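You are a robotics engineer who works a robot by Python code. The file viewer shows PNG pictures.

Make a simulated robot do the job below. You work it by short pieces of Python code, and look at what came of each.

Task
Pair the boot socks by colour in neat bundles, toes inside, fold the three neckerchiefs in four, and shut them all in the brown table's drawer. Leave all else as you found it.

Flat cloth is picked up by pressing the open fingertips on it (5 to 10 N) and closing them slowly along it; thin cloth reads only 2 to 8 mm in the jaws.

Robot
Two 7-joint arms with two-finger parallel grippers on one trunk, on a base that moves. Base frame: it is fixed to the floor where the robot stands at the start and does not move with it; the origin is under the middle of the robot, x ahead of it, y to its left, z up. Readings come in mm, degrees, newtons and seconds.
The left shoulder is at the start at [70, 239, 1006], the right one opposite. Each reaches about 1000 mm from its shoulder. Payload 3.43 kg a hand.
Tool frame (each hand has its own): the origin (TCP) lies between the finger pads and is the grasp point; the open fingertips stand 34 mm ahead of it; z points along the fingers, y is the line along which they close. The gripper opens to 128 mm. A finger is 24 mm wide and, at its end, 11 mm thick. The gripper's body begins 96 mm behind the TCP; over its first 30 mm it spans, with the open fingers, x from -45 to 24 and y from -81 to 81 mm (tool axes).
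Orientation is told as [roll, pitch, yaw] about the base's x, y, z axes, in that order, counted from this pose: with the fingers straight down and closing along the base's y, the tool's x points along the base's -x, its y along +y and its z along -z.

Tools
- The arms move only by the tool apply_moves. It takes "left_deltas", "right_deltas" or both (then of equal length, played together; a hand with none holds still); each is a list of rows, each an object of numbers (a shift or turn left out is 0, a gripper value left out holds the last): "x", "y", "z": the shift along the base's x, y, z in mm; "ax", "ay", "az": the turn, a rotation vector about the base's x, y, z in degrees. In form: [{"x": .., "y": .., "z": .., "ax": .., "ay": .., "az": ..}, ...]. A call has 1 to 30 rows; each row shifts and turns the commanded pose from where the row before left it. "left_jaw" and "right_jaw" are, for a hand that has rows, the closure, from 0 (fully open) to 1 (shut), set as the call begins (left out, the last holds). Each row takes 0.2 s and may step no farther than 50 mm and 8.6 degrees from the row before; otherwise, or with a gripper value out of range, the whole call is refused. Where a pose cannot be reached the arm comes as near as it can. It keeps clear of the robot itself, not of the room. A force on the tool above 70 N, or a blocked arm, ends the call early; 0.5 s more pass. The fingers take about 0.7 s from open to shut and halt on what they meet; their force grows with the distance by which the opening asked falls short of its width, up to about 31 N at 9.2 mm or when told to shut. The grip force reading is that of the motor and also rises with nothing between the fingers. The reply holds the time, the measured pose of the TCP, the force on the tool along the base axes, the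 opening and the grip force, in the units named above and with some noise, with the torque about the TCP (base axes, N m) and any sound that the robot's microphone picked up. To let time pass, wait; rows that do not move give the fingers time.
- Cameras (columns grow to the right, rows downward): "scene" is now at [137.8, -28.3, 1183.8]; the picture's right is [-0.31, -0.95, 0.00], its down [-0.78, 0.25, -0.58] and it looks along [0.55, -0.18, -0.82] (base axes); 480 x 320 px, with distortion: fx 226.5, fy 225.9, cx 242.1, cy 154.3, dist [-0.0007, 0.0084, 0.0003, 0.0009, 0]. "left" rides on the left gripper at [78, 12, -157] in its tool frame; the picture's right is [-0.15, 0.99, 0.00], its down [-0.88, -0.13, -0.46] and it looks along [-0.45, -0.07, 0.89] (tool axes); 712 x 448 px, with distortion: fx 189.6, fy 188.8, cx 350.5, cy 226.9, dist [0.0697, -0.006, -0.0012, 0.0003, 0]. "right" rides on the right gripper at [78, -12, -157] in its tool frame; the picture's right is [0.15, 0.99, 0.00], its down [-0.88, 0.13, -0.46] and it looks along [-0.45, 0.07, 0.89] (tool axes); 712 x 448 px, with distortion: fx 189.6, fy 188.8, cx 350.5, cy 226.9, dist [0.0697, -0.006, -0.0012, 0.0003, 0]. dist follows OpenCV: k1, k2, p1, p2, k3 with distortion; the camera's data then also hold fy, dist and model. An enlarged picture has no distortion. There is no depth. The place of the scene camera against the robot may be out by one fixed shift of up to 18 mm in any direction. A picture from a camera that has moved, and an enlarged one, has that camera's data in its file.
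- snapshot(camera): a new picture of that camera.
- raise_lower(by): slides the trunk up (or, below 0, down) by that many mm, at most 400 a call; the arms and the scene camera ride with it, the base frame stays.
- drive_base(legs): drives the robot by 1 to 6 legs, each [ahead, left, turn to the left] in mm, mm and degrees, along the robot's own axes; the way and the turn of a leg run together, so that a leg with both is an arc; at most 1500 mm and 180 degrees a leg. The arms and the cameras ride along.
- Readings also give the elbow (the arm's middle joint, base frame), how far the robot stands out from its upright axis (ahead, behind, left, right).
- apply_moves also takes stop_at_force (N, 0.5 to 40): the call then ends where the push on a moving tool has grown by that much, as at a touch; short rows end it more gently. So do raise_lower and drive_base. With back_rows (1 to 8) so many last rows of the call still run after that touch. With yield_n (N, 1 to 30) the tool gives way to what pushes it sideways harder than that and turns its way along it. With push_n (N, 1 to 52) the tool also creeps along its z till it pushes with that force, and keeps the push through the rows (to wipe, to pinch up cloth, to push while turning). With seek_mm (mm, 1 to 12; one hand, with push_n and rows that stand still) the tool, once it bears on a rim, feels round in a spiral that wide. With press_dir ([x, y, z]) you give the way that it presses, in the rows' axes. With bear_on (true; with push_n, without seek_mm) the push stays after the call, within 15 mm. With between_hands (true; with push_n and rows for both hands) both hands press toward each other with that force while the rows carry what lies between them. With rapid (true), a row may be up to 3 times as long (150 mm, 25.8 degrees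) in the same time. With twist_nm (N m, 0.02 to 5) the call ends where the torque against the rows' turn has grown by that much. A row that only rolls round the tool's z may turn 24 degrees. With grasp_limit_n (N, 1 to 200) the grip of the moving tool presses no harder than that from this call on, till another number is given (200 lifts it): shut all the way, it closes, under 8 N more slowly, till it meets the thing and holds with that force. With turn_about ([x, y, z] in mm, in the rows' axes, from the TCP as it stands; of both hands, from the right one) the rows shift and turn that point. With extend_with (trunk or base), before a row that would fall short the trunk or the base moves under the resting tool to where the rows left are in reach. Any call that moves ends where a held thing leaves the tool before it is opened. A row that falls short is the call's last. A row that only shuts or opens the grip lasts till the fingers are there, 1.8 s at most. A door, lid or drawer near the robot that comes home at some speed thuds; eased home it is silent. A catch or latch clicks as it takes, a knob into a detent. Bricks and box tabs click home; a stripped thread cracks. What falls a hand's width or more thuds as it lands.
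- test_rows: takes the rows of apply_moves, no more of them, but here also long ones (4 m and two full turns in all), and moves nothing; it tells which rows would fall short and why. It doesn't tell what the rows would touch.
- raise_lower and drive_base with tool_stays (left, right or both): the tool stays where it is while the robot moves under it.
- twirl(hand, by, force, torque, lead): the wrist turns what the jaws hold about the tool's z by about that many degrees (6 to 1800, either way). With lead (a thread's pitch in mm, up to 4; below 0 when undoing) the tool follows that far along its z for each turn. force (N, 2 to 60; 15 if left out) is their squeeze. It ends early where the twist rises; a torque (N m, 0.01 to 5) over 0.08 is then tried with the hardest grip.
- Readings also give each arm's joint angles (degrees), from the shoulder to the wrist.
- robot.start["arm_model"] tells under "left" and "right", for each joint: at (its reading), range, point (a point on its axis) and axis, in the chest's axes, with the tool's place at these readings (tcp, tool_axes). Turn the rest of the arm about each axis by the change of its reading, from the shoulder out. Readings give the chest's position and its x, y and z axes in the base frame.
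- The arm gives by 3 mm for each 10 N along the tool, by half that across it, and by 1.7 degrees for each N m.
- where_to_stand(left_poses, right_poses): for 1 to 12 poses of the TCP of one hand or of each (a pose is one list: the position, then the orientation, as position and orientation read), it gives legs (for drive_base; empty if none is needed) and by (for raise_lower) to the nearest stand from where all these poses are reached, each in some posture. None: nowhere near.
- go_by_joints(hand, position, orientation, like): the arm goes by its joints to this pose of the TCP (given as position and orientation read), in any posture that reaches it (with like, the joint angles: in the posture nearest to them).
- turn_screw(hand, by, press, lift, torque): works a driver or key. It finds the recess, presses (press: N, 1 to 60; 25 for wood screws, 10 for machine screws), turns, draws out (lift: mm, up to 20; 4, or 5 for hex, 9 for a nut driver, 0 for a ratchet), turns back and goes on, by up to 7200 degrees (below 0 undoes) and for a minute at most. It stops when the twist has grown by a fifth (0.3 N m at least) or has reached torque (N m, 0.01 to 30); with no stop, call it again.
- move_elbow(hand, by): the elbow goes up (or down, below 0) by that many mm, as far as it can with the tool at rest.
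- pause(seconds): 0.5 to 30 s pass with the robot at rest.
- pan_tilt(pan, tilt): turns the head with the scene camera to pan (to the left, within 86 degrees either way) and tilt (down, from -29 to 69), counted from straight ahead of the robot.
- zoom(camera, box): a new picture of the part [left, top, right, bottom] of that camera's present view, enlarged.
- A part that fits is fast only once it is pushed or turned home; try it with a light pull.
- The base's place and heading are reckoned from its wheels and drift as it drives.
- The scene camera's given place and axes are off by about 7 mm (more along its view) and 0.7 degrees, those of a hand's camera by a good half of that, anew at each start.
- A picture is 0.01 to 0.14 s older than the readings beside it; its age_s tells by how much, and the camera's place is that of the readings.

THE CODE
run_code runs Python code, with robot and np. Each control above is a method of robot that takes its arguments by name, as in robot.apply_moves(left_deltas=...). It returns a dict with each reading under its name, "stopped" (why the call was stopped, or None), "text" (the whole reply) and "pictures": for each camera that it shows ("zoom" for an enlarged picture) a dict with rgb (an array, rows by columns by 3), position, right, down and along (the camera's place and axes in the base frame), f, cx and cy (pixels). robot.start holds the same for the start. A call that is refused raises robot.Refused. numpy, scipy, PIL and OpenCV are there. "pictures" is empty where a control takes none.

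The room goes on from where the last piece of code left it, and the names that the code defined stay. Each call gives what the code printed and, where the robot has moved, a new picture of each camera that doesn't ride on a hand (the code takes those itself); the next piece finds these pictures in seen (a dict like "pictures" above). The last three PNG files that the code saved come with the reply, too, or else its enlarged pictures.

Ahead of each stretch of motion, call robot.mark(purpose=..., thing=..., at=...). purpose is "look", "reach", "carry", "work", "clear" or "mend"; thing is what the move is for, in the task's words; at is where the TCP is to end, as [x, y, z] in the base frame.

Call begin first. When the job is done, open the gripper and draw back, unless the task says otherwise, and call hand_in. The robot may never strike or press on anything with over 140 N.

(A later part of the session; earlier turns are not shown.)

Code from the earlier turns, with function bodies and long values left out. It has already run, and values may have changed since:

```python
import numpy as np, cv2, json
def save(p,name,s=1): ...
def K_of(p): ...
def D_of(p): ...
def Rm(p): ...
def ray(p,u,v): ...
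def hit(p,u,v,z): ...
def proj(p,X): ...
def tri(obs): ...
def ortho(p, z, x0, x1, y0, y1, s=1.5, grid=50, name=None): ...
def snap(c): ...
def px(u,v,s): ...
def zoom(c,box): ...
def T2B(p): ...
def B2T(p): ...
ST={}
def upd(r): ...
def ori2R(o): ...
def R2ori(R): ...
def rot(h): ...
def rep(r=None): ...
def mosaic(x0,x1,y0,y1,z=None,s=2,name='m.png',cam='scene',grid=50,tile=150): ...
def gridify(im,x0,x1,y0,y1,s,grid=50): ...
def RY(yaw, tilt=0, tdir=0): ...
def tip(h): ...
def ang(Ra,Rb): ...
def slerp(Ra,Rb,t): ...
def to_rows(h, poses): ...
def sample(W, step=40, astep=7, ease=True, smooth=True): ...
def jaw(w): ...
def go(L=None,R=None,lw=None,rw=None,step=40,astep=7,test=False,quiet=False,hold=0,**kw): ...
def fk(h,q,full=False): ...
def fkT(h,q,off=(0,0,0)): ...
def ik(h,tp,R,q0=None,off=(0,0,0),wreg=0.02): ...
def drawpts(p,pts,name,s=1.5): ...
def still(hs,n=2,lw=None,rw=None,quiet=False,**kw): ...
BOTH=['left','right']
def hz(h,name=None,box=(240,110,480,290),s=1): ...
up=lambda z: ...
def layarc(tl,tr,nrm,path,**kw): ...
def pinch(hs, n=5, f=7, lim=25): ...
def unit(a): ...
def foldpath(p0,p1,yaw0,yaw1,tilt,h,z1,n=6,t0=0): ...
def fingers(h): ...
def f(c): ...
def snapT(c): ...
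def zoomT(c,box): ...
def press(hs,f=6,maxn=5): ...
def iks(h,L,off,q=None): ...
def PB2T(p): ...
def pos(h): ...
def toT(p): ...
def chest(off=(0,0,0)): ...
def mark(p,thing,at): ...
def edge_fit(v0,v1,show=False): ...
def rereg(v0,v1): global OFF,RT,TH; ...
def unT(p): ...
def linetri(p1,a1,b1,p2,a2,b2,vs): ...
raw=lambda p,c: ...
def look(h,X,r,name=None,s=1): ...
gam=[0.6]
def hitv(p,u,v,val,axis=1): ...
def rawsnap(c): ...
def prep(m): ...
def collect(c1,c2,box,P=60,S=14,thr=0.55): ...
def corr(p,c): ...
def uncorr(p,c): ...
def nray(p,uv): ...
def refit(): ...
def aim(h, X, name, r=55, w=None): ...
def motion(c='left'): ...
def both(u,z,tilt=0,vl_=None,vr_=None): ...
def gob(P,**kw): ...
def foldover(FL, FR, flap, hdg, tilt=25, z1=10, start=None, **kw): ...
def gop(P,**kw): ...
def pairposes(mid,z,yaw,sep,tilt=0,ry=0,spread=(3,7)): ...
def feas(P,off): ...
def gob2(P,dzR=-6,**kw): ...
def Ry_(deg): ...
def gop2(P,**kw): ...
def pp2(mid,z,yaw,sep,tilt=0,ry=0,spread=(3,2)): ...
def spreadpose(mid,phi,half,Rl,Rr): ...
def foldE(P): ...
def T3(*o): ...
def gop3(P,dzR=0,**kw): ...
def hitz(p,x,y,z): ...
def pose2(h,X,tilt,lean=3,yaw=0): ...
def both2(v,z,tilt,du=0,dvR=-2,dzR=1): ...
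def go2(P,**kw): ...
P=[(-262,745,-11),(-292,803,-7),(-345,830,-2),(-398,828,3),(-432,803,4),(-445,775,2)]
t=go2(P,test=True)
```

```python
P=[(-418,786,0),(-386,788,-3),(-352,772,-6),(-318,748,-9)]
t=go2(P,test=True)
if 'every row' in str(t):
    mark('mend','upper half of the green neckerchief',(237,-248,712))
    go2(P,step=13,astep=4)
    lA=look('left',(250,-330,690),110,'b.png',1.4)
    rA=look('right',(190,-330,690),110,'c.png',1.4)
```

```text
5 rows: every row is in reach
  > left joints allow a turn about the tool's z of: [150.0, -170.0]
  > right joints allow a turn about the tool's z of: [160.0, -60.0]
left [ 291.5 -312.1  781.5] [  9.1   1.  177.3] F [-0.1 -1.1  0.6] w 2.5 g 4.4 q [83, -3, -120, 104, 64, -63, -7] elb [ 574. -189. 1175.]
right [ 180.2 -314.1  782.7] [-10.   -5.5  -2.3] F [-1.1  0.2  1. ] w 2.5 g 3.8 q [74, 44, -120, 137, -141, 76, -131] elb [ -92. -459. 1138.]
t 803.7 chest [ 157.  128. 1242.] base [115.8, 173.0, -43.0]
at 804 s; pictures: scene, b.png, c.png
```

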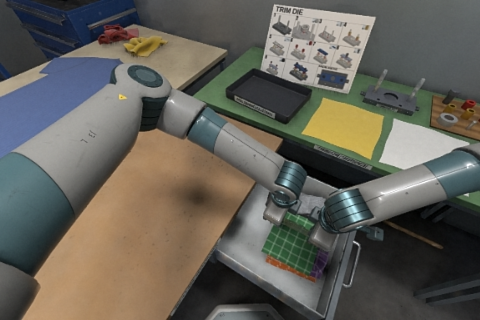

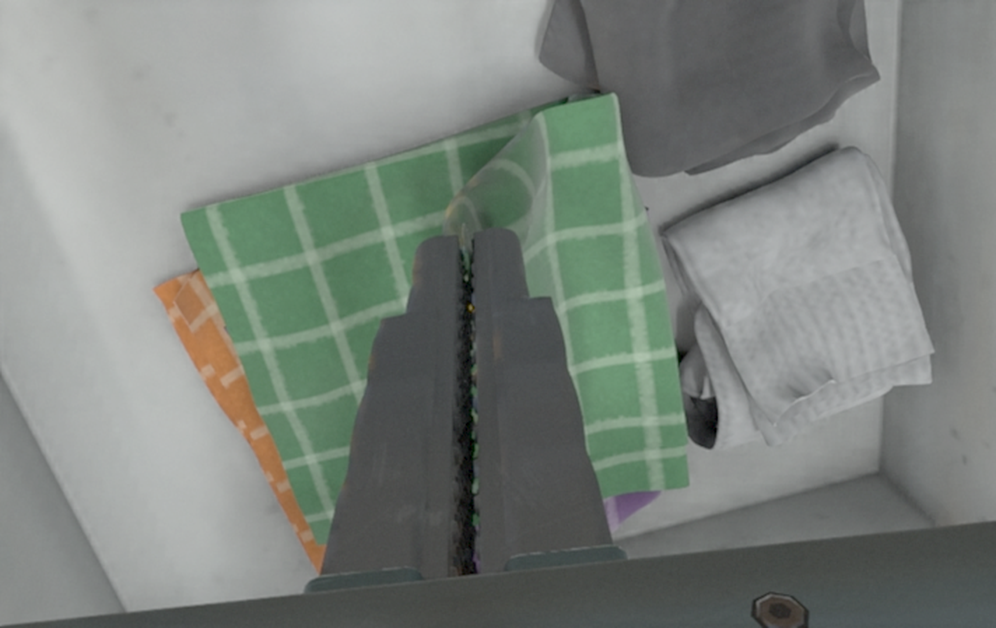

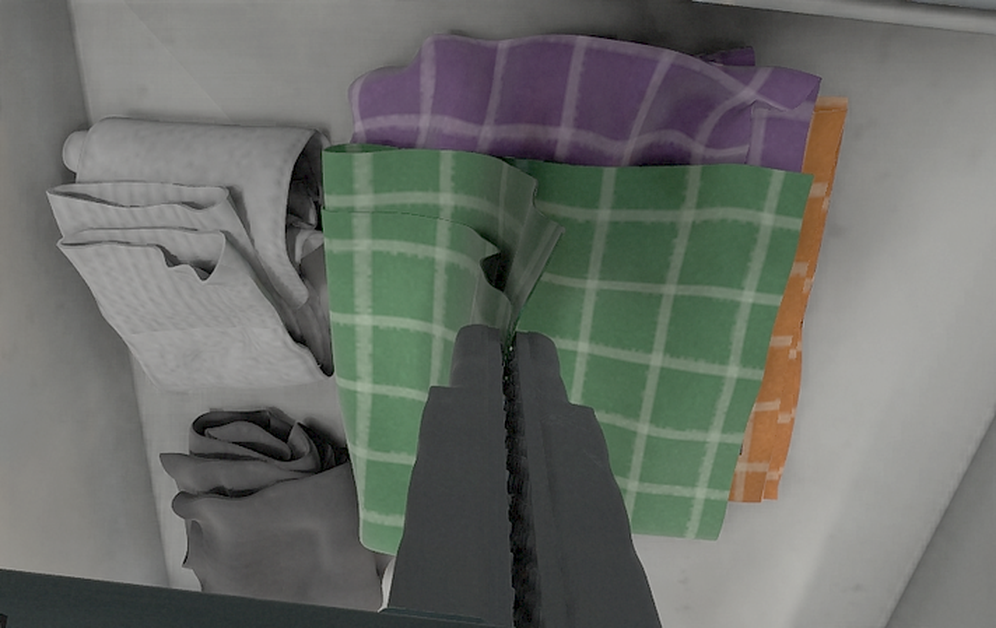

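```python
P=[(-288,724,-11),(-266,700,-13),(-254,681,-14)]
t=go2(P,test=True)
if 'every row' in str(t):
    go2(P,step=11,astep=4)
    lA=look('left',(250,-310,670),100,'b.png',1.4)
    rA=look('right',(190,-310,670),100,'c.png',1.4)
    Mr=mosaic(100,330,-420,-180,z=666,s=3.5,cam='right',name='a.png',grid=20)
```

```text
4 rows: every row is in reach
  > left joints allow a turn about the tool's z of: [150.0, -170.0]
  > right joints allow a turn about the tool's z of: [160.0, -70.0]
left [ 292.  -245.9  714.4] [ 14.1   1.  177.1] F [-1.2 -1.5  0.7] w 2.5 g 4.2 q [74, 0, -127, 111, 43, -66, 7] elb [ 582. -166. 1109.]
right [ 178.7 -246.6  714.8] [-15.   -5.2  -1.8] F [0.  0.4 1.2] w 2.5 g 3.3 q [60, 35, -124, 134, -157, 87, -120] elb [ -42. -430. 1047.]
t 806.2 chest [ 157.  129. 1245.] base [115.8, 173.0, -43.0]
at 806 s; pictures: scene, b.png, c.png, a.png
```

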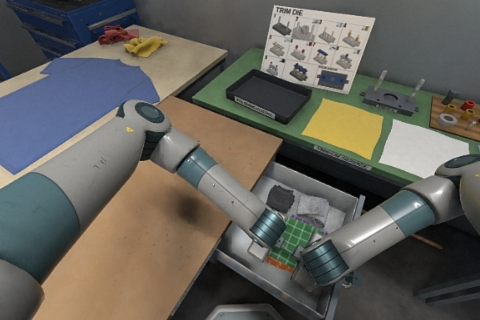

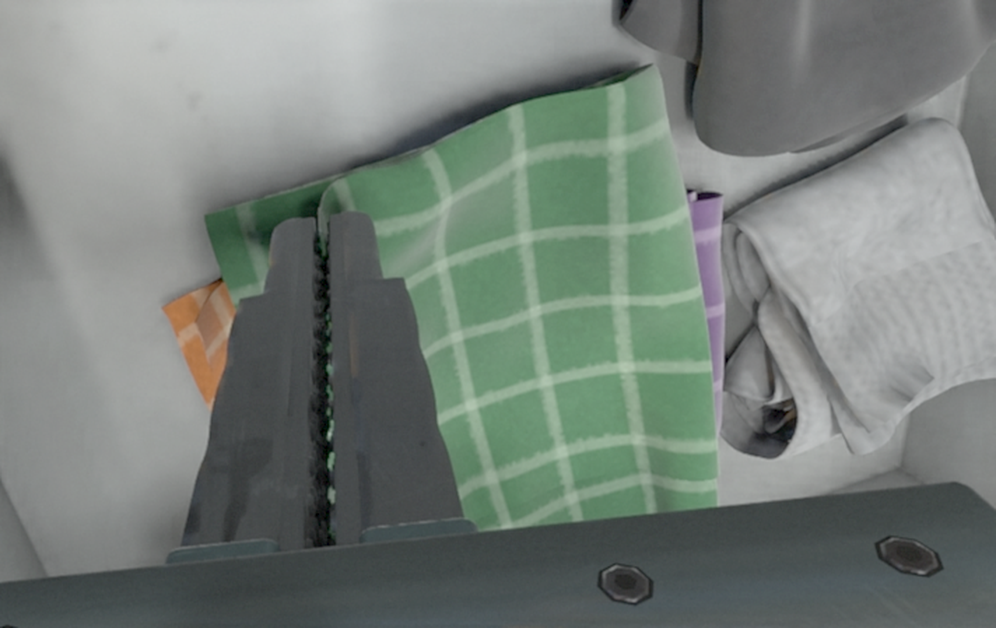

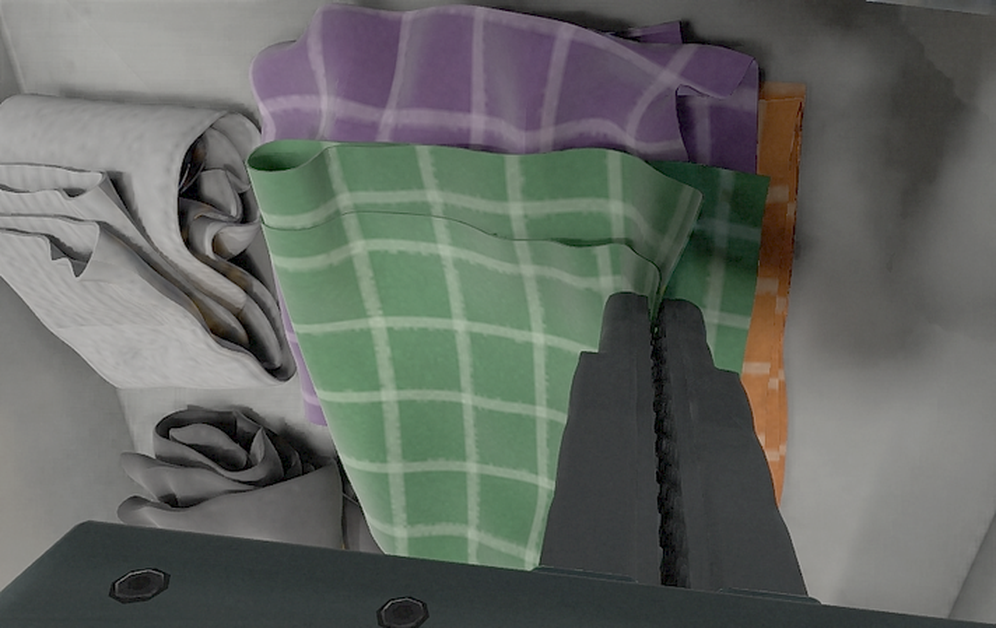

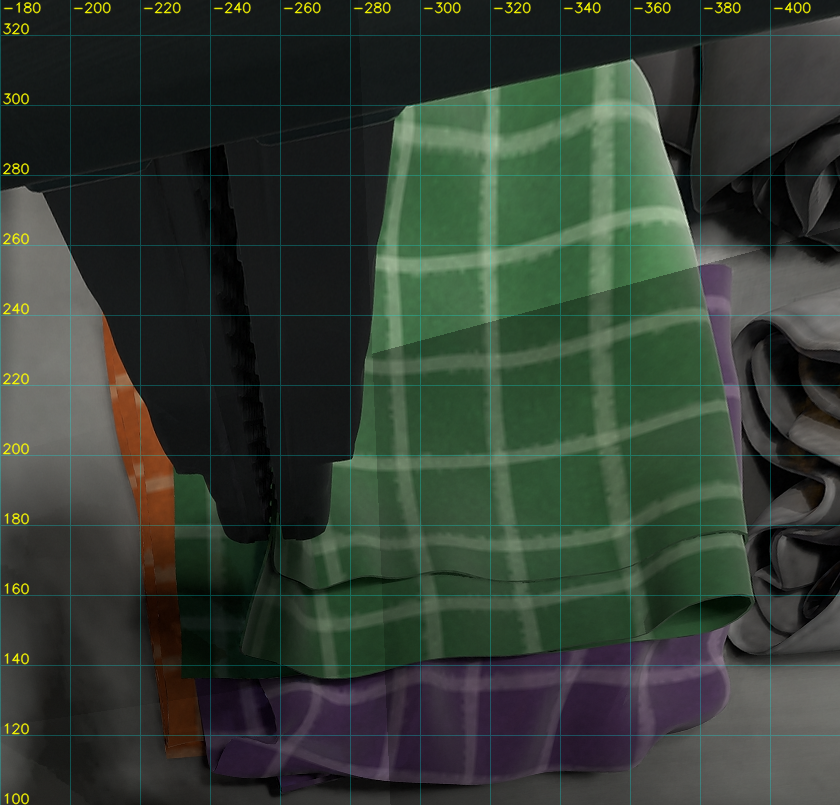

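```python
for nm,l,r in [('A1',(617,146),(398,528)),('A2',(617,232),(393,467)),('A3',(622,301),(388,397)),('A4',(628,368),(377,326)),('A5',(638,440),(360,250)),('B1',(520,157),(478,535)),('B2',(526,237),(473,470)),('B3',(535,310),(468,400)),('B4',(546,380),(455,326))]:
    print(nm,T3((lA,1.4,l),(rA,1.4,r)))
look('left',(295,-355,670),40,'b.png',1.4)
look('scene',(280,-365,675),50,'a.png',2.2)
```

```text
A1 (array([ 293.8, -350.4,  667.7]), array([1.5, 1.5]))
A2 (array([ 265. , -351.1,  665.8]), array([1.6, 1.6]))
A3 (array([ 237.2, -354.3,  661.2]), array([0.9, 0.9]))
A4 (array([ 209.1, -356.4,  660.5]), array([0.9, 0.9]))
A5 (array([ 180.1, -356.7,  665.1]), array([0.8, 0.8]))
B1 (array([ 295.8, -321.9,  658.7]), array([0.1, 0.1]))
B2 (array([ 267.1, -324.8,  654. ]), array([0.7, 0.7]))
B3 (array([ 237.6, -327.6,  650.8]), array([0.8, 0.8]))
B4 (array([ 207.6, -330.5,  651. ]), array([1.8, 1.8]))
at 806 s; pictures: b.png, a.png
```

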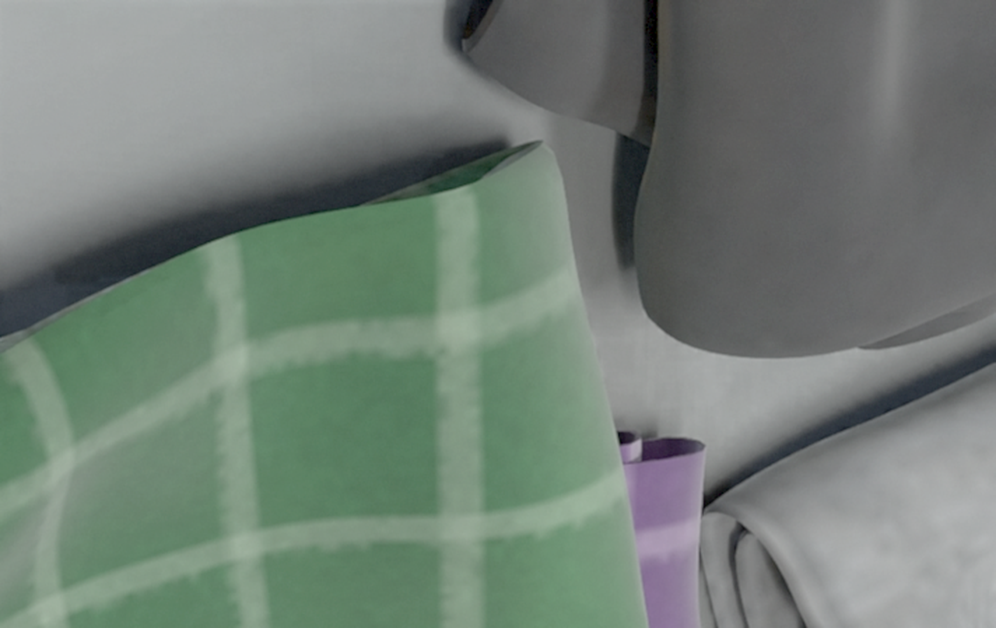

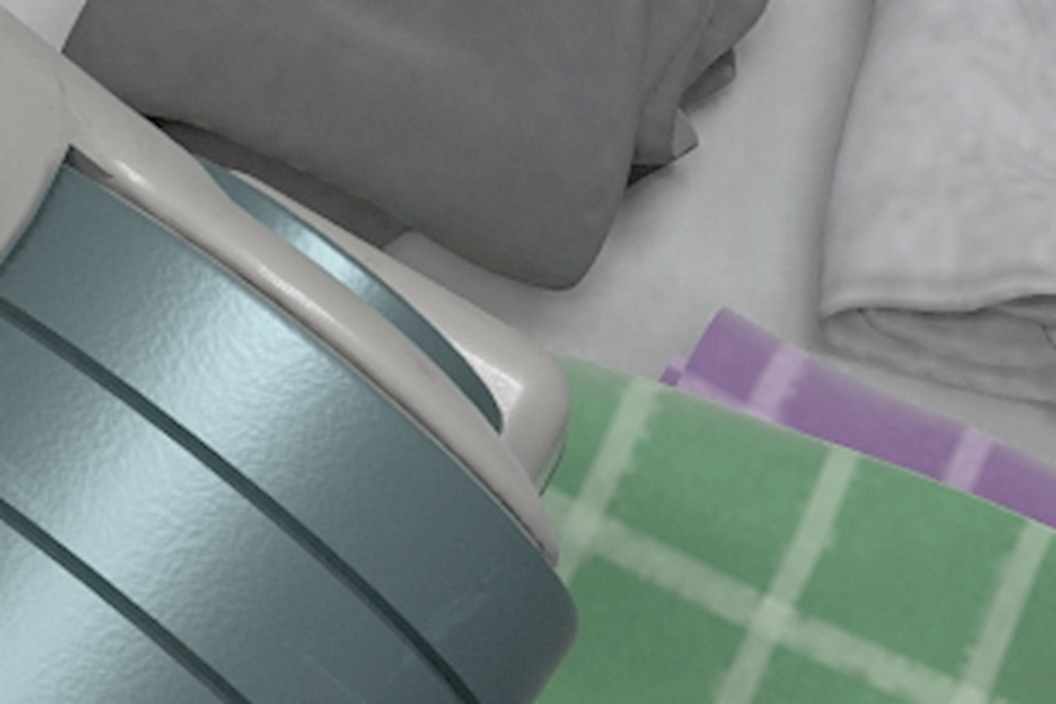

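```python
P=[(-254,700,-13),(-256,755,-6)]
t=go2(P,test=True)
if 'every row' in str(t):
    mark('clear','green neckerchief',(237,-254,790))
    still(BOTH,2,lw=16,rw=16,quiet=True)
    go2(P,step=14,astep=4)
    lA=look('left',(250,-300,665),100,'b.png',1.4)
    rA=look('right',(190,-300,665),100,'c.png',1.4)
    sA=look('scene',(215,-280,665),120,'a.png',2.2)
```

```text
3 rows: every row is in reach
  > left joints allow a turn about the tool's z of: [160.0, -170.0]
  > right joints allow a turn about the tool's z of: [160.0, -70.0]
left [ 291.5 -252.3  788.7] [  6.1   0.9 177. ] F [-0.  -1.1 -0.3] w 16.6 g 0.0 q [83, -1, -121, 113, 63, -66, -1] elb [ 585. -184. 1178.]
right [ 179.  -254.   789.1] [-7.4 -5.4 -2.1] F [-0.5  0.3  0.5] w 16.6 g 0.1 q [70, 40, -119, 142, -143, 82, -125] elb [ -68. -455. 1110.]
t 809.2 chest [ 157.  129. 1244.] base [115.8, 173.0, -43.0]
at 809 s; pictures: scene, b.png, c.png, a.png
```

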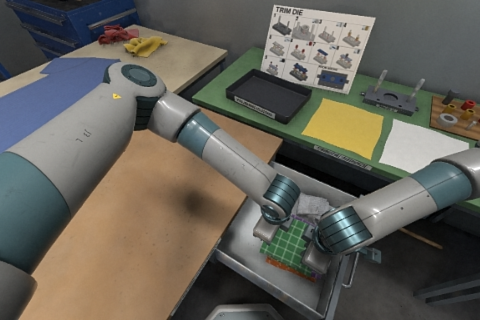

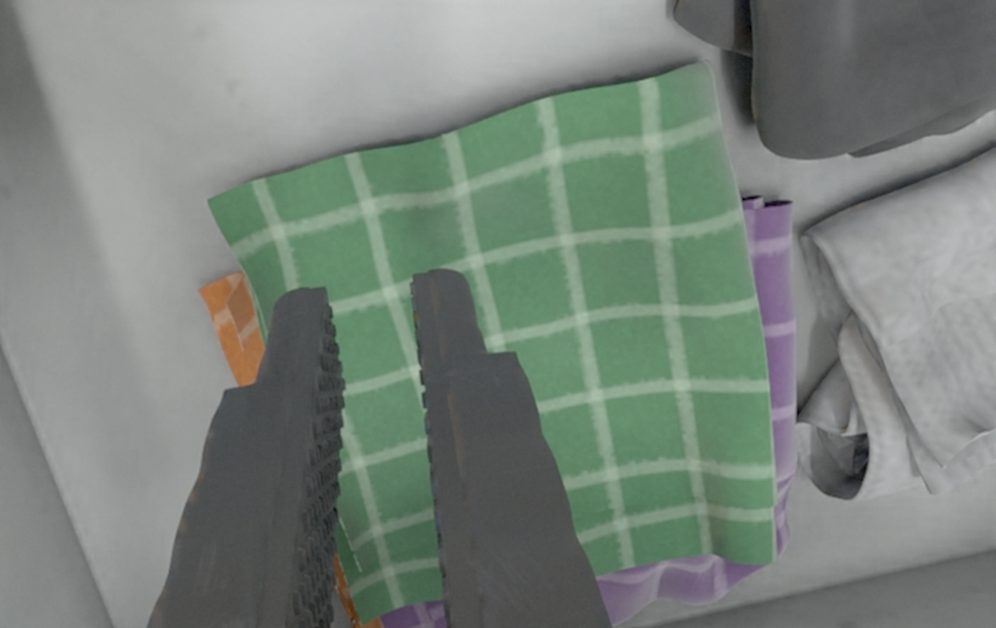

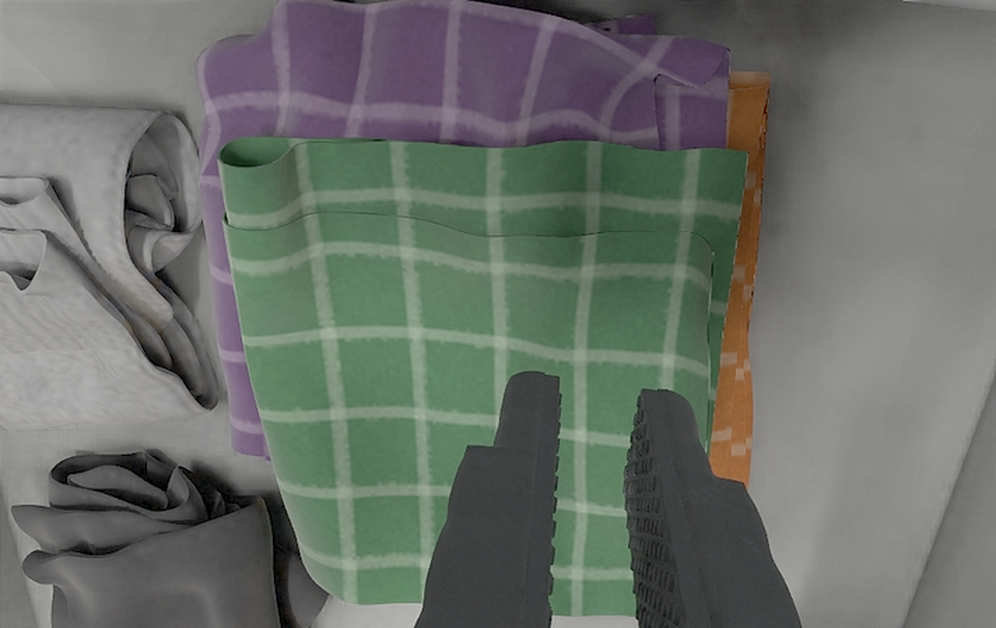

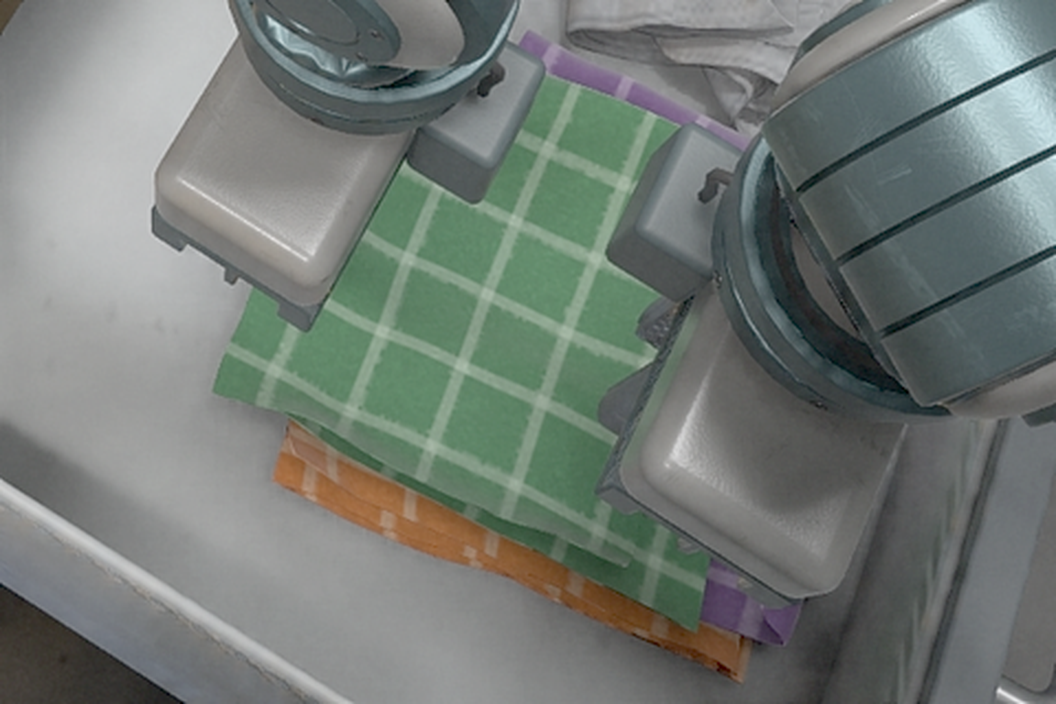

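```python
gam[0]=0.7
rA=look('right',(34,-326,681),110,'b.png',1.4)
sA=look('scene',(34,-326,681),110,'a.png',2.2)
print(proj(rA,[[34,-326,681]])*1.4, proj(sA,[[34,-326,681]])*2.2)
p=snapT('left'); save(p,'c.png',1.6)
```

```text
[[492.02411827  76.25968571]] [[532.79308139 358.12420879]]
at 809 s; pictures: b.png, a.png, c.png
```

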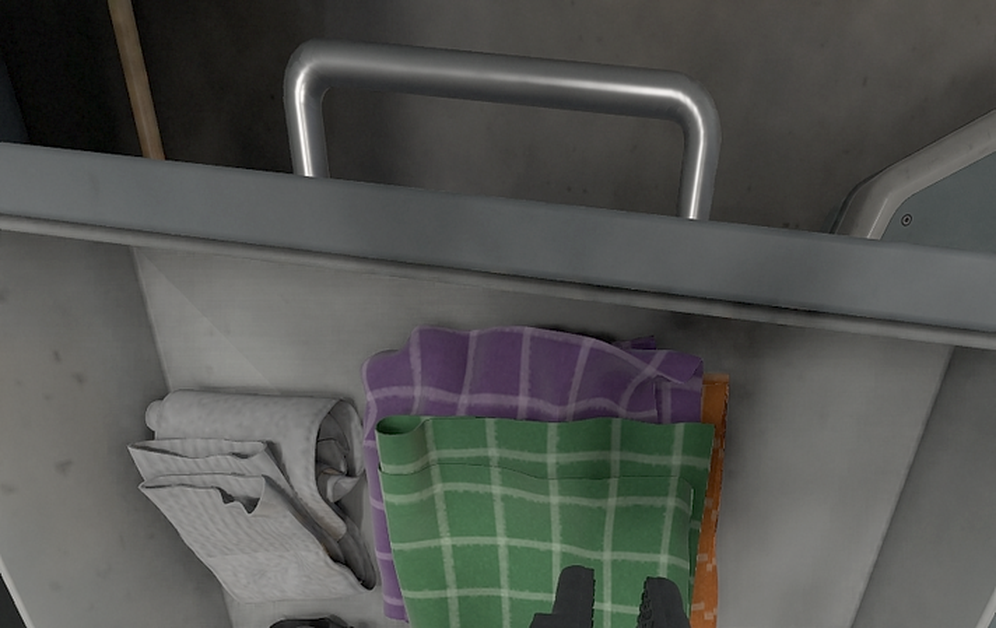

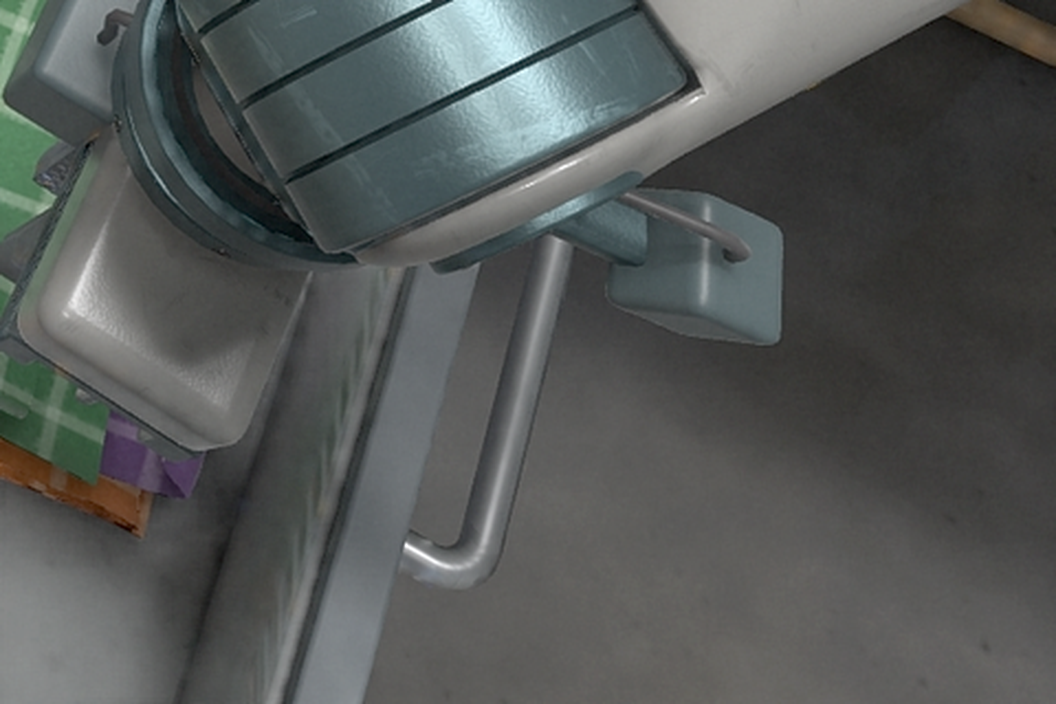

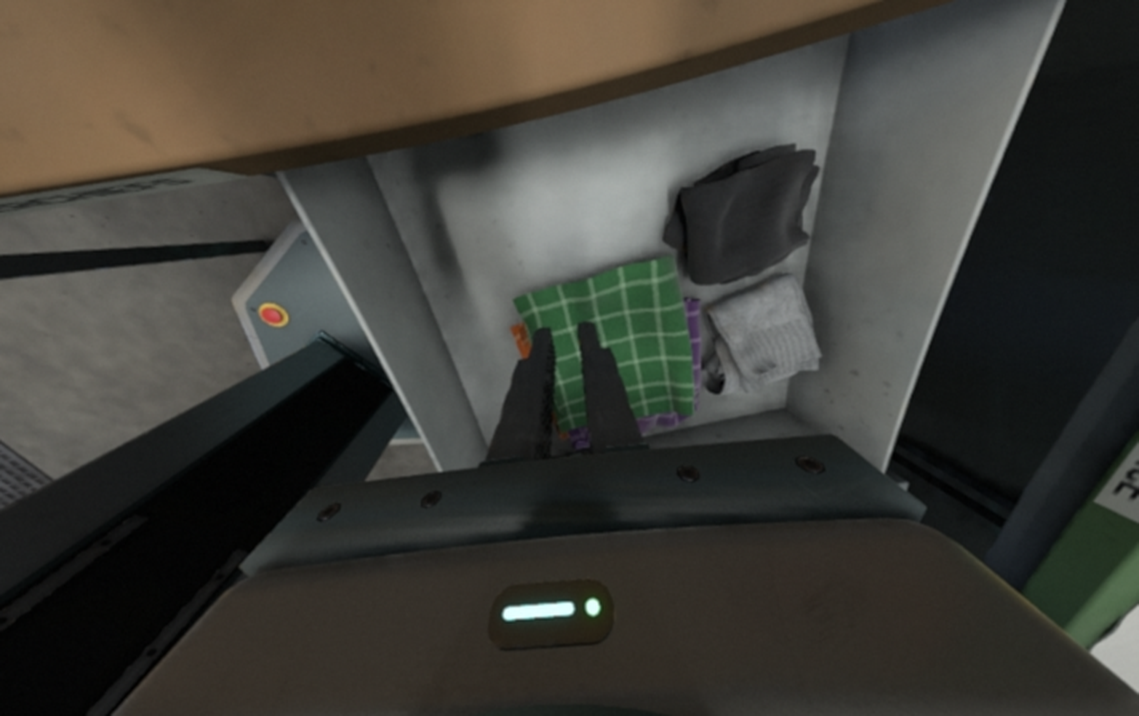

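```python
print(T3((sA,2.2,(471,558)),(rA,1.4,(695,100))))
a=hitz(rA,340/1.4,62/1.4,681); b=hitz(rA,660/1.4,94/1.4,681); print(a.round(1),b.round(1))
f1=hitz(rA,0,143/1.4,760); f2=hitz(rA,996/1.4,252/1.4,760); print('front',f1.round(1),f2.round(1),np.degrees(np.arctan2(f2[0]-f1[0],f2[1]-f1[1])).round(2))
Hb=(a+b)/2; print(Hb)
RH=RY(-90,27,0); zt=RH[:,2]; G=Hb+15*zt
R=[(np.array([160,-275,815.]),RY(-25,8,-50)),(np.array([70,-310,820.]),RY(-60,18,-10)),(G-95*zt,RH),(G-40*zt,RH)]
L=[(np.array([292,-245,830.]),pose2('left',(0,0,0),-6,-1,-3)[1]),(np.array([330,-205,880.]),RY(-178,12,-70)),(np.array([410,-150,915.]),RY(-172,16,-55)),(np.array([470,-120,930.]),RY(-168,18,-50))]
t=go(L=L,R=R,test=True)
t=go(R=R+[(G,RH),(G+np.array([325,0,0]),RH)],test=True)
q=ST['right_joint angles']
for w in R+[(G,RH),(G+np.array([160,0,0]),RH),(G+np.array([325,0,0]),RH)]:
    q,e,el=ik('right',*w,q); print(w[0].round(),q,e,el)
```

```text
(array([  37.4, -258.5,  686.3]), array([1.2, 1.2]))
[  34.  -378.6  681. ] [  34.4 -270.1  681. ]
front [  72.7 -435.3  760. ] [  72.7 -179.4  760. ] 0.01
[  34.2325552  -324.32649678  681.        ]
16 rows: left hand would fall short: row 13, 14, 15, 16 (row 13: joint 4 at its end (1 is at the shoulder); short by 12.0 mm and 1.0 degrees; the last pose is in reach with the trunk moved by 150.0 mm; with extend_with the robot looks for a place from which the rows are in reach)
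right hand would fall short: row 2, 3, 4, 5, 6, 7 (row 2: joint 4 at its end (1 is at the shoulder); short by 8.0 mm and 3.0 degrees; another posture of the arm reaches the last pose; with extend_with the robot looks for a place from which the rows are in reach)
25 rows: right hand would fall short: row 2, 3, 4, 5, 6, 7, 23, 24, 25 (row 2: joint 4 at its end (1 is at the shoulder); short by 8.0 mm and 3.0 degrees; the last pose is in reach with the trunk moved by 50.0 mm; with extend_with the robot looks for a place from which the rows are in reach)
[ 160. -275.  815.] [  56.   50.  -89.  142. -127.   91. -123.] 28.5 [-144. -429. 1078.]
[  70. -310.  820.] [  38.   81.  -75.  142. -127.   56. -114.] 25.3 [-335. -328. 1174.]
[  -2. -324.  752.] [  29.   91.  -85.  131. -131.   24.  -95.] 0.0 [-370. -290. 1223.]
[  23. -324.  703.] [  26.   83.  -84.  126. -139.   25.  -88.] 0.0 [-350. -308. 1170.]
[  41. -324.  668.] [  24.   78.  -83.  122. -143.   26.  -85.] 0.0 [-334. -315. 1133.]
[ 201. -324.  668.] [  32.   58.  -80.  121. -144.   46.  -78.] 0.0 [-235. -353. 1031.]
[ 366. -324.  668.] [  40.   37.  -80.  110. -142.   58.  -75.] 0.0 [ -85. -376.  968.]
at 809 s; pictures: scene
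```

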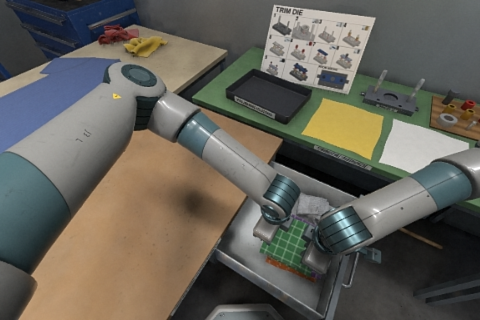

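```python
R=[(np.array([165,-325,795.]),RY(-15,3,60)),(np.array([95,-365,812.]),RY(-45,8,20)),(np.array([20,-345,790.]),RY(-78,22,5)),(G-75*zt,RH),(G-35*zt,RH)]
L=[(np.array([295,-255,825.]),RY(-181,3,-90)),(np.array([335,-245,880.]),RY(-178,2,-70)),(np.array([420,-220,915.]),RY(-174,3,-55)),(np.array([490,-200,930.]),RY(-170,4,-50)),(np.array([520,-190,935.]),RY(-168,4,-50))]
t=go(L=L,R=R,test=True)
t2=go(L=L+[L[-1]]*2,R=R+[(G,RH),(G+np.array([325,0,0]),RH)],test=True)
```

```text
16 rows: every row is in reach
25 rows: every row is in reach
at 809 s; pictures: scene
```

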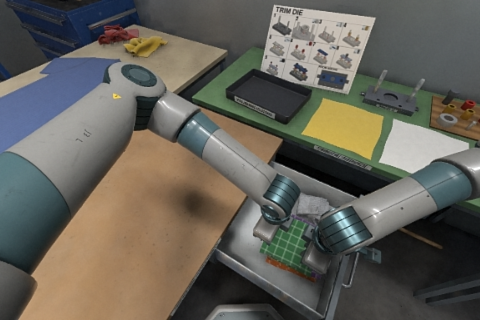

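```python
mark('reach',"drawer's handle",G-34*zt)
go(L=L,R=R,lw=60,rw=29,step=35,astep=8)
aim('right',G,'a.png',r=60)
sA=look('scene',(215,-320,665),190,'b.png',2.2)
```

```text
> left joints allow a turn about the tool's z of: [160.0, -180.0]
  > right joints allow a turn about the tool's z of: [260.0, -110.0]
left [ 518.1 -188.5  969.2] [   3.6    1.6 -168.2] F [-1.4 -1.3  0. ] w 59.8 g 0.0 q [104, 35, -115, 132, 84, -71, -13] elb [ 772.    2. 1323.]
right [   9.4 -323.7  729.8] [ 27.1   0.2 -90. ] F [-1.4  1.5  0.2] w 29.5 g 0.1 q [56, 82, -117, 126, -148, 22, -77] elb [-340. -322. 1182.]
t 812.8 chest [ 157.  130. 1245.] base [115.8, 173.0, -43.1]
at 813 s; pictures: scene, a.png, b.png
```

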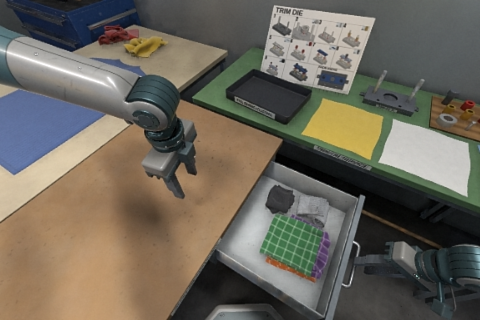

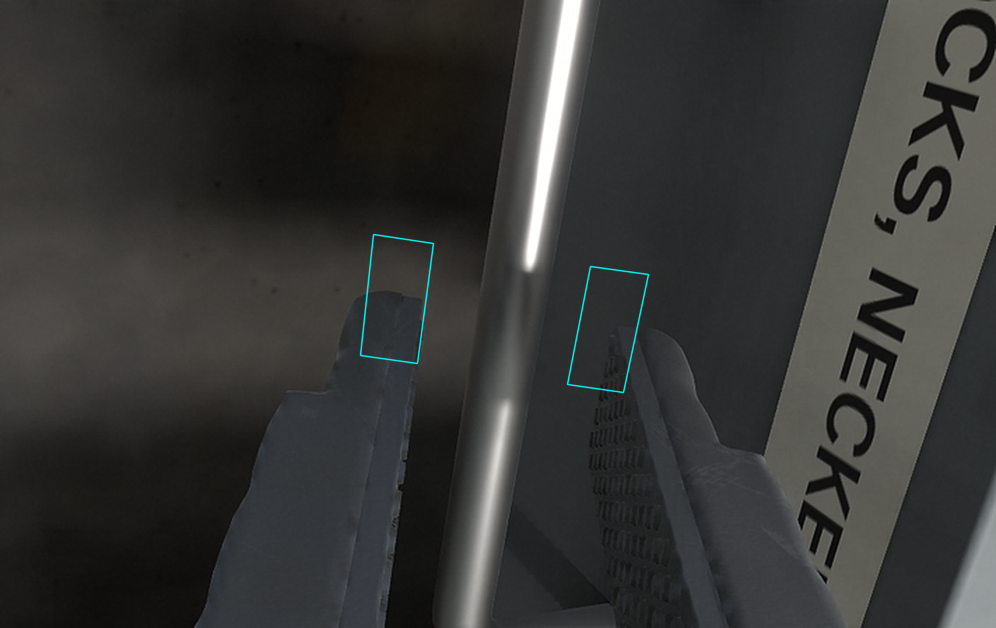

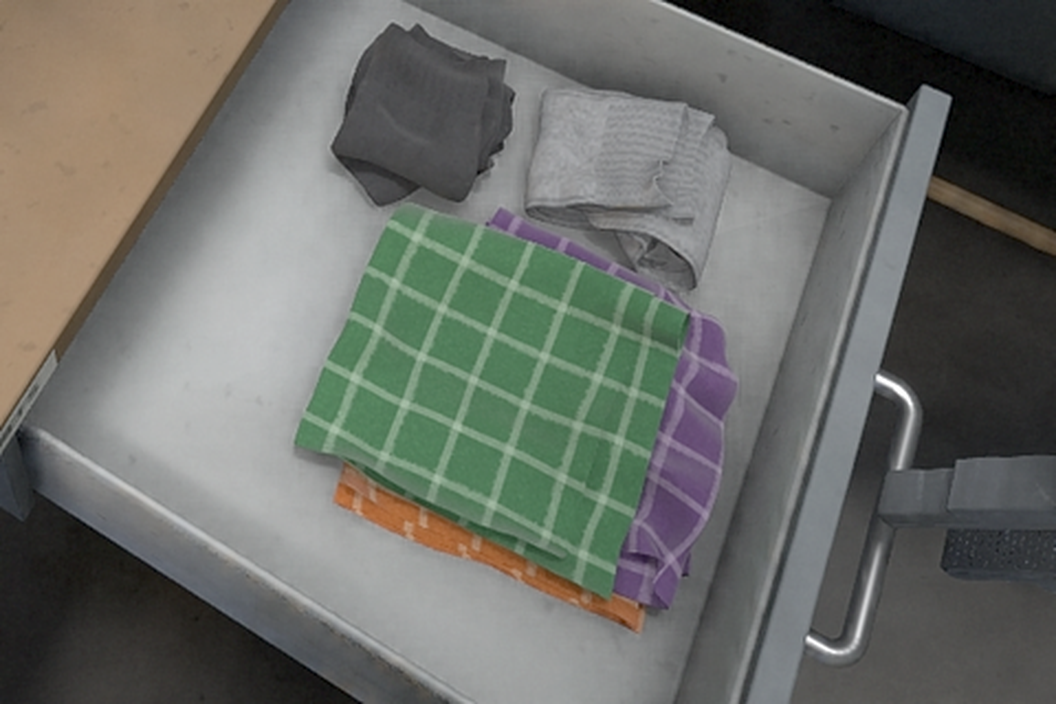

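```python
look('scene',(270,-430,670),85,'b.png',2.2)
G1=G+RH[:,1]*1.5
go(R=[(G1,RH)],step=20,quiet=True)
still(['right'],3,rw=0,grasp_limit_n=20)
w=ST['right_width']; print(w)
if 7<w<16:
    mark('work','drawer',G1-34*zt+np.array([320,0,0]))
    r=go(R=[(tip('right')+np.array([296,0,0]),rot('right'))],step=20,yield_n=8)
    print(tip('right'))
    look('right',tip('right')+np.array([30,0,50]),120,'a.png',1.4)
```

```text
> right joints allow a turn about the tool's z of: [350.0, -110.0]
left [ 518.4 -188.7  969. ] [   3.6    1.7 -168.2] F [-0.7 -1.5 -0.2] w 59.8 g 0.0 q [105, 35, -116, 132, 84, -70, -13] elb [ 771.    2. 1326.]
right [  26.9 -324.4  698.1] [ 27.2  -0.2 -89.9] F [-1.4  1.4  1. ] w 11.9 g 18.4 q [47, 77, -110, 122, -154, 22, -72] elb [-322. -334. 1150.]
t 815.3 chest [ 157.  130. 1244.] base [115.8, 173.0, -43.0]
11.9
  > right joints allow a turn about the tool's z of: [310.0, -150.0]
left [ 519.1 -188.5  968.8] [   3.6    1.7 -168.2] F [-0.1 -0.8 -0.5] w 59.8 g 0.0 q [105, 35, -116, 132, 84, -70, -13] elb [7.710e+02 1.000e+00 1.326e+03]
right [ 322.9 -324.6  698.3] [ 26.8   0.  -89.8] F [-4.8 -0.7  0.3] w 11.9 g 19.0 q [52, 41, -98, 113, -144, 49, -62] elb [ -92. -412. 1026.]
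t 819.0 chest [ 158.  129. 1244.] base [115.8, 173.0, -43.0]
[ 338.18702293 -324.52267217  667.95208217]
at 819 s; pictures: scene, b.png, a.png
```

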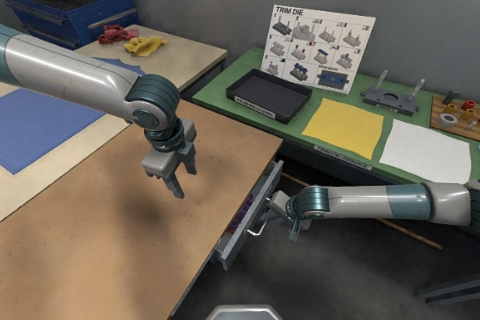

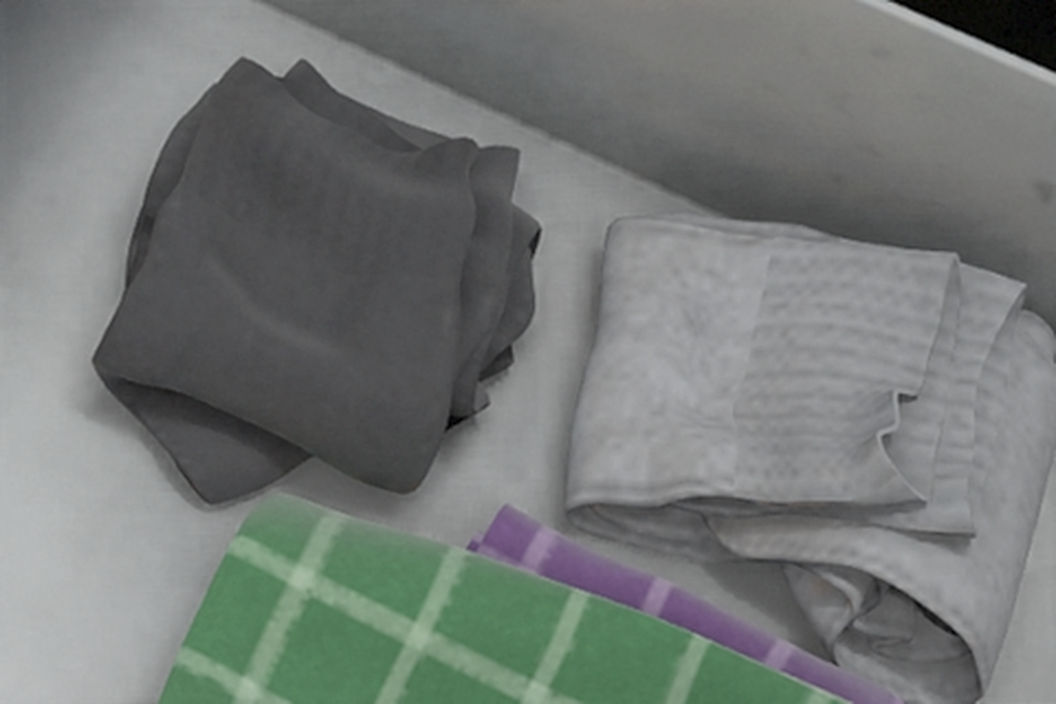

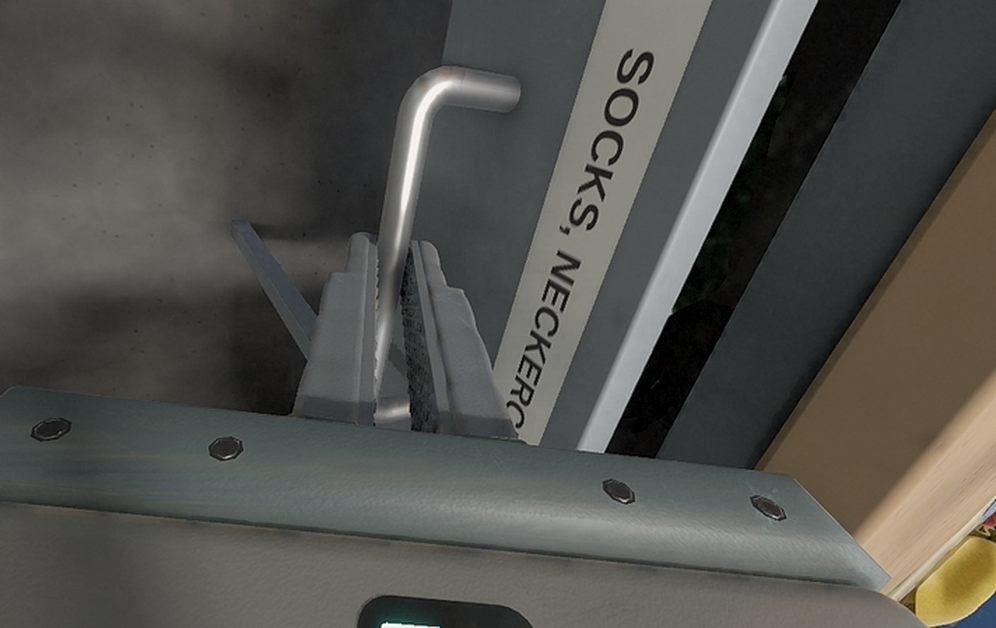

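```python
r=go(R=[(tip('right')+np.array([32,0,0]),rot('right'))],step=3,stop_at_force=8)
print(tip('right'), r['text'][-400:])
look('right',tip('right')+np.array([30,0,50]),120,'a.png',1.4)
look('scene',(390,-320,740),200,'b.png',2.2)
```

```text
STOPPED: stopped in row 12 (right hand): the force on the tool changed by as much as was asked; the commanded pose now lies on the row's line, as far along as the tool got
  > right joints allow a turn about the tool's z of: [310.0, -160.0]
  > heard: thud
  > stopped in row 12 (right hand): the force on the tool changed by as much as was asked; the commanded pose now lies on the row's line, as far along as the tool got
left [ 519.4 -188.2  968.8] [   3.6    1.7 -168.1] F [ 0.3 -0.9 -0.1] w 59.8 g 0.0 q [105, 35, -116, 132, 84, -70, -13] elb [ 771.    2. 1326.]
right [ 348.4 -324.6  698.3] [ 26.5  -0.2 -89.8] F [-4.9 -0.2  0.2] w 11.9 g 18.8 q [52, 37, -97, 111, -143, 51, -62] elb [ -67. -413. 1020.]
t 822.0 chest [ 158.  129. 1244.] base [115.9, 173.0, -43.0]
[ 363.60491577 -324.616836    667.87241708] heading: [115.9, 173.0, -43.0]
stands out: [520.0, 300.0, 540.0, 540.0]
chest position: [116.9, 167.5, 1243.6]
chest axes: [[0.73, -0.6834, -0.0038], [0.6834, 0.73, 0.0002], [0.0026, -0.0027, 1.0]]
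head pan, tilt: [0.1, 50.1]
heard: thud
stopped in row 12 (right hand): the force on the tool changed by as much as was asked; the commanded pose now lies on the row's line, as far along as the tool got
at 822 s; pictures: scene, a.png, b.png
```

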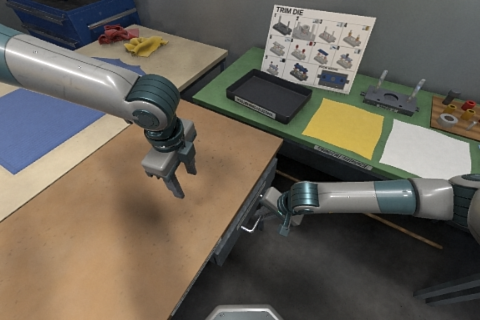

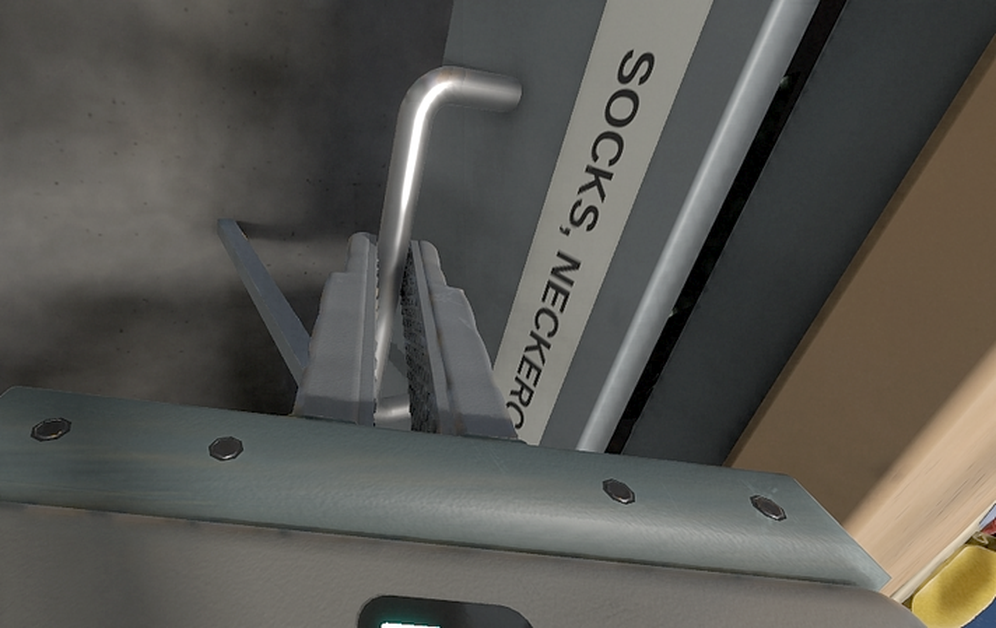

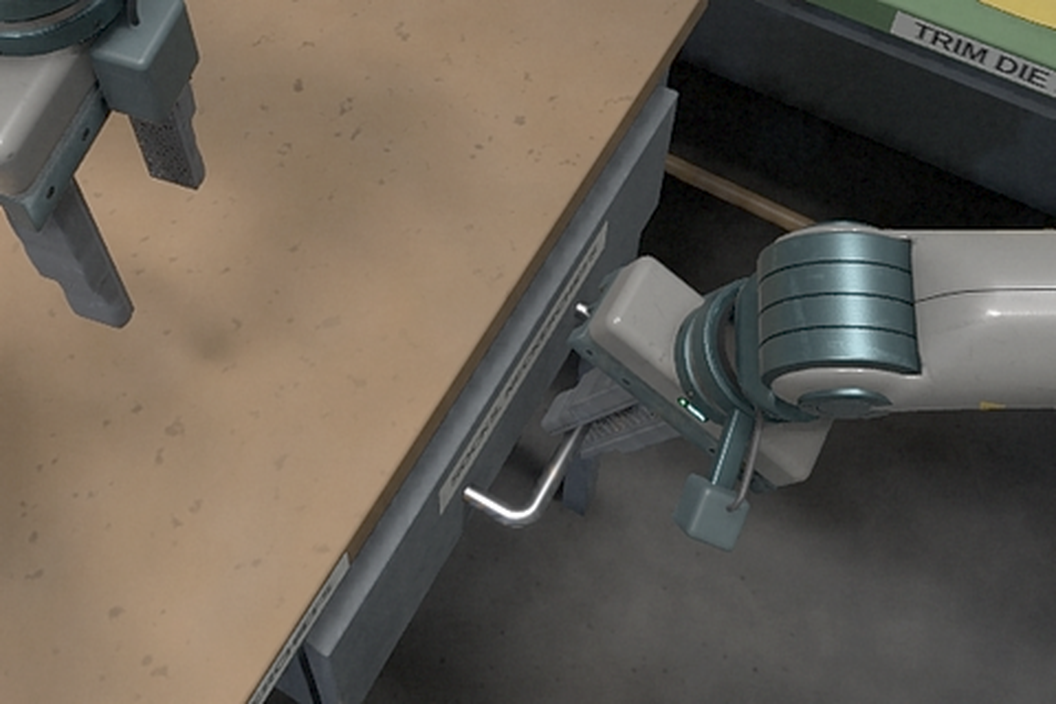

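```python
t0=tip('right'); Rr=rot('right'); z_=Rr[:,2]
W1=[(t0-45*z_,Rr)]; W2=[(t0-80*z_+np.array([-70,0,15]),Rr),(t0+np.array([-190,-20,110]),RY(-85,20,0))]
t=go(R=W1+W2,test=True)
if 'every row' in str(t):
    mark('clear',"drawer's handle",W2[-1][0]+np.array([-12,0,32]))
    still(['right'],2,rw=28,quiet=True)
    go(R=W1,step=20,quiet=True)
    go(R=W2,step=35,rw=80)
    sA=look('scene',(390,-320,740),220,'b.png',2.2)
    rA=look('right',(380,-325,720),170,'a.png',1.4)
    p=snapT('scene'); save(p,'c.png',2.2)
```

```text
7 rows: every row is in reach
  > right joints allow a turn about the tool's z of: [300.0, -120.0]
left [ 518.8 -188.6  968.9] [   3.6    1.7 -168.1] F [ 0.1 -1.  -0.5] w 59.8 g 0.0 q [105, 35, -116, 132, 84, -70, -13] elb [ 771.    2. 1326.]
right [ 161.5 -344.6  809.4] [ 19.9  -1.6 -85.6] F [-0.5  1.7  0.3] w 79.6 g 0.0 q [62, 65, -99, 134, -131, 56, -75] elb [-238. -400. 1139.]
t 826.4 chest [ 157.  129. 1244.] base [115.8, 173.0, -43.0]
at 826 s; pictures: scene, b.png, a.png, c.png
```

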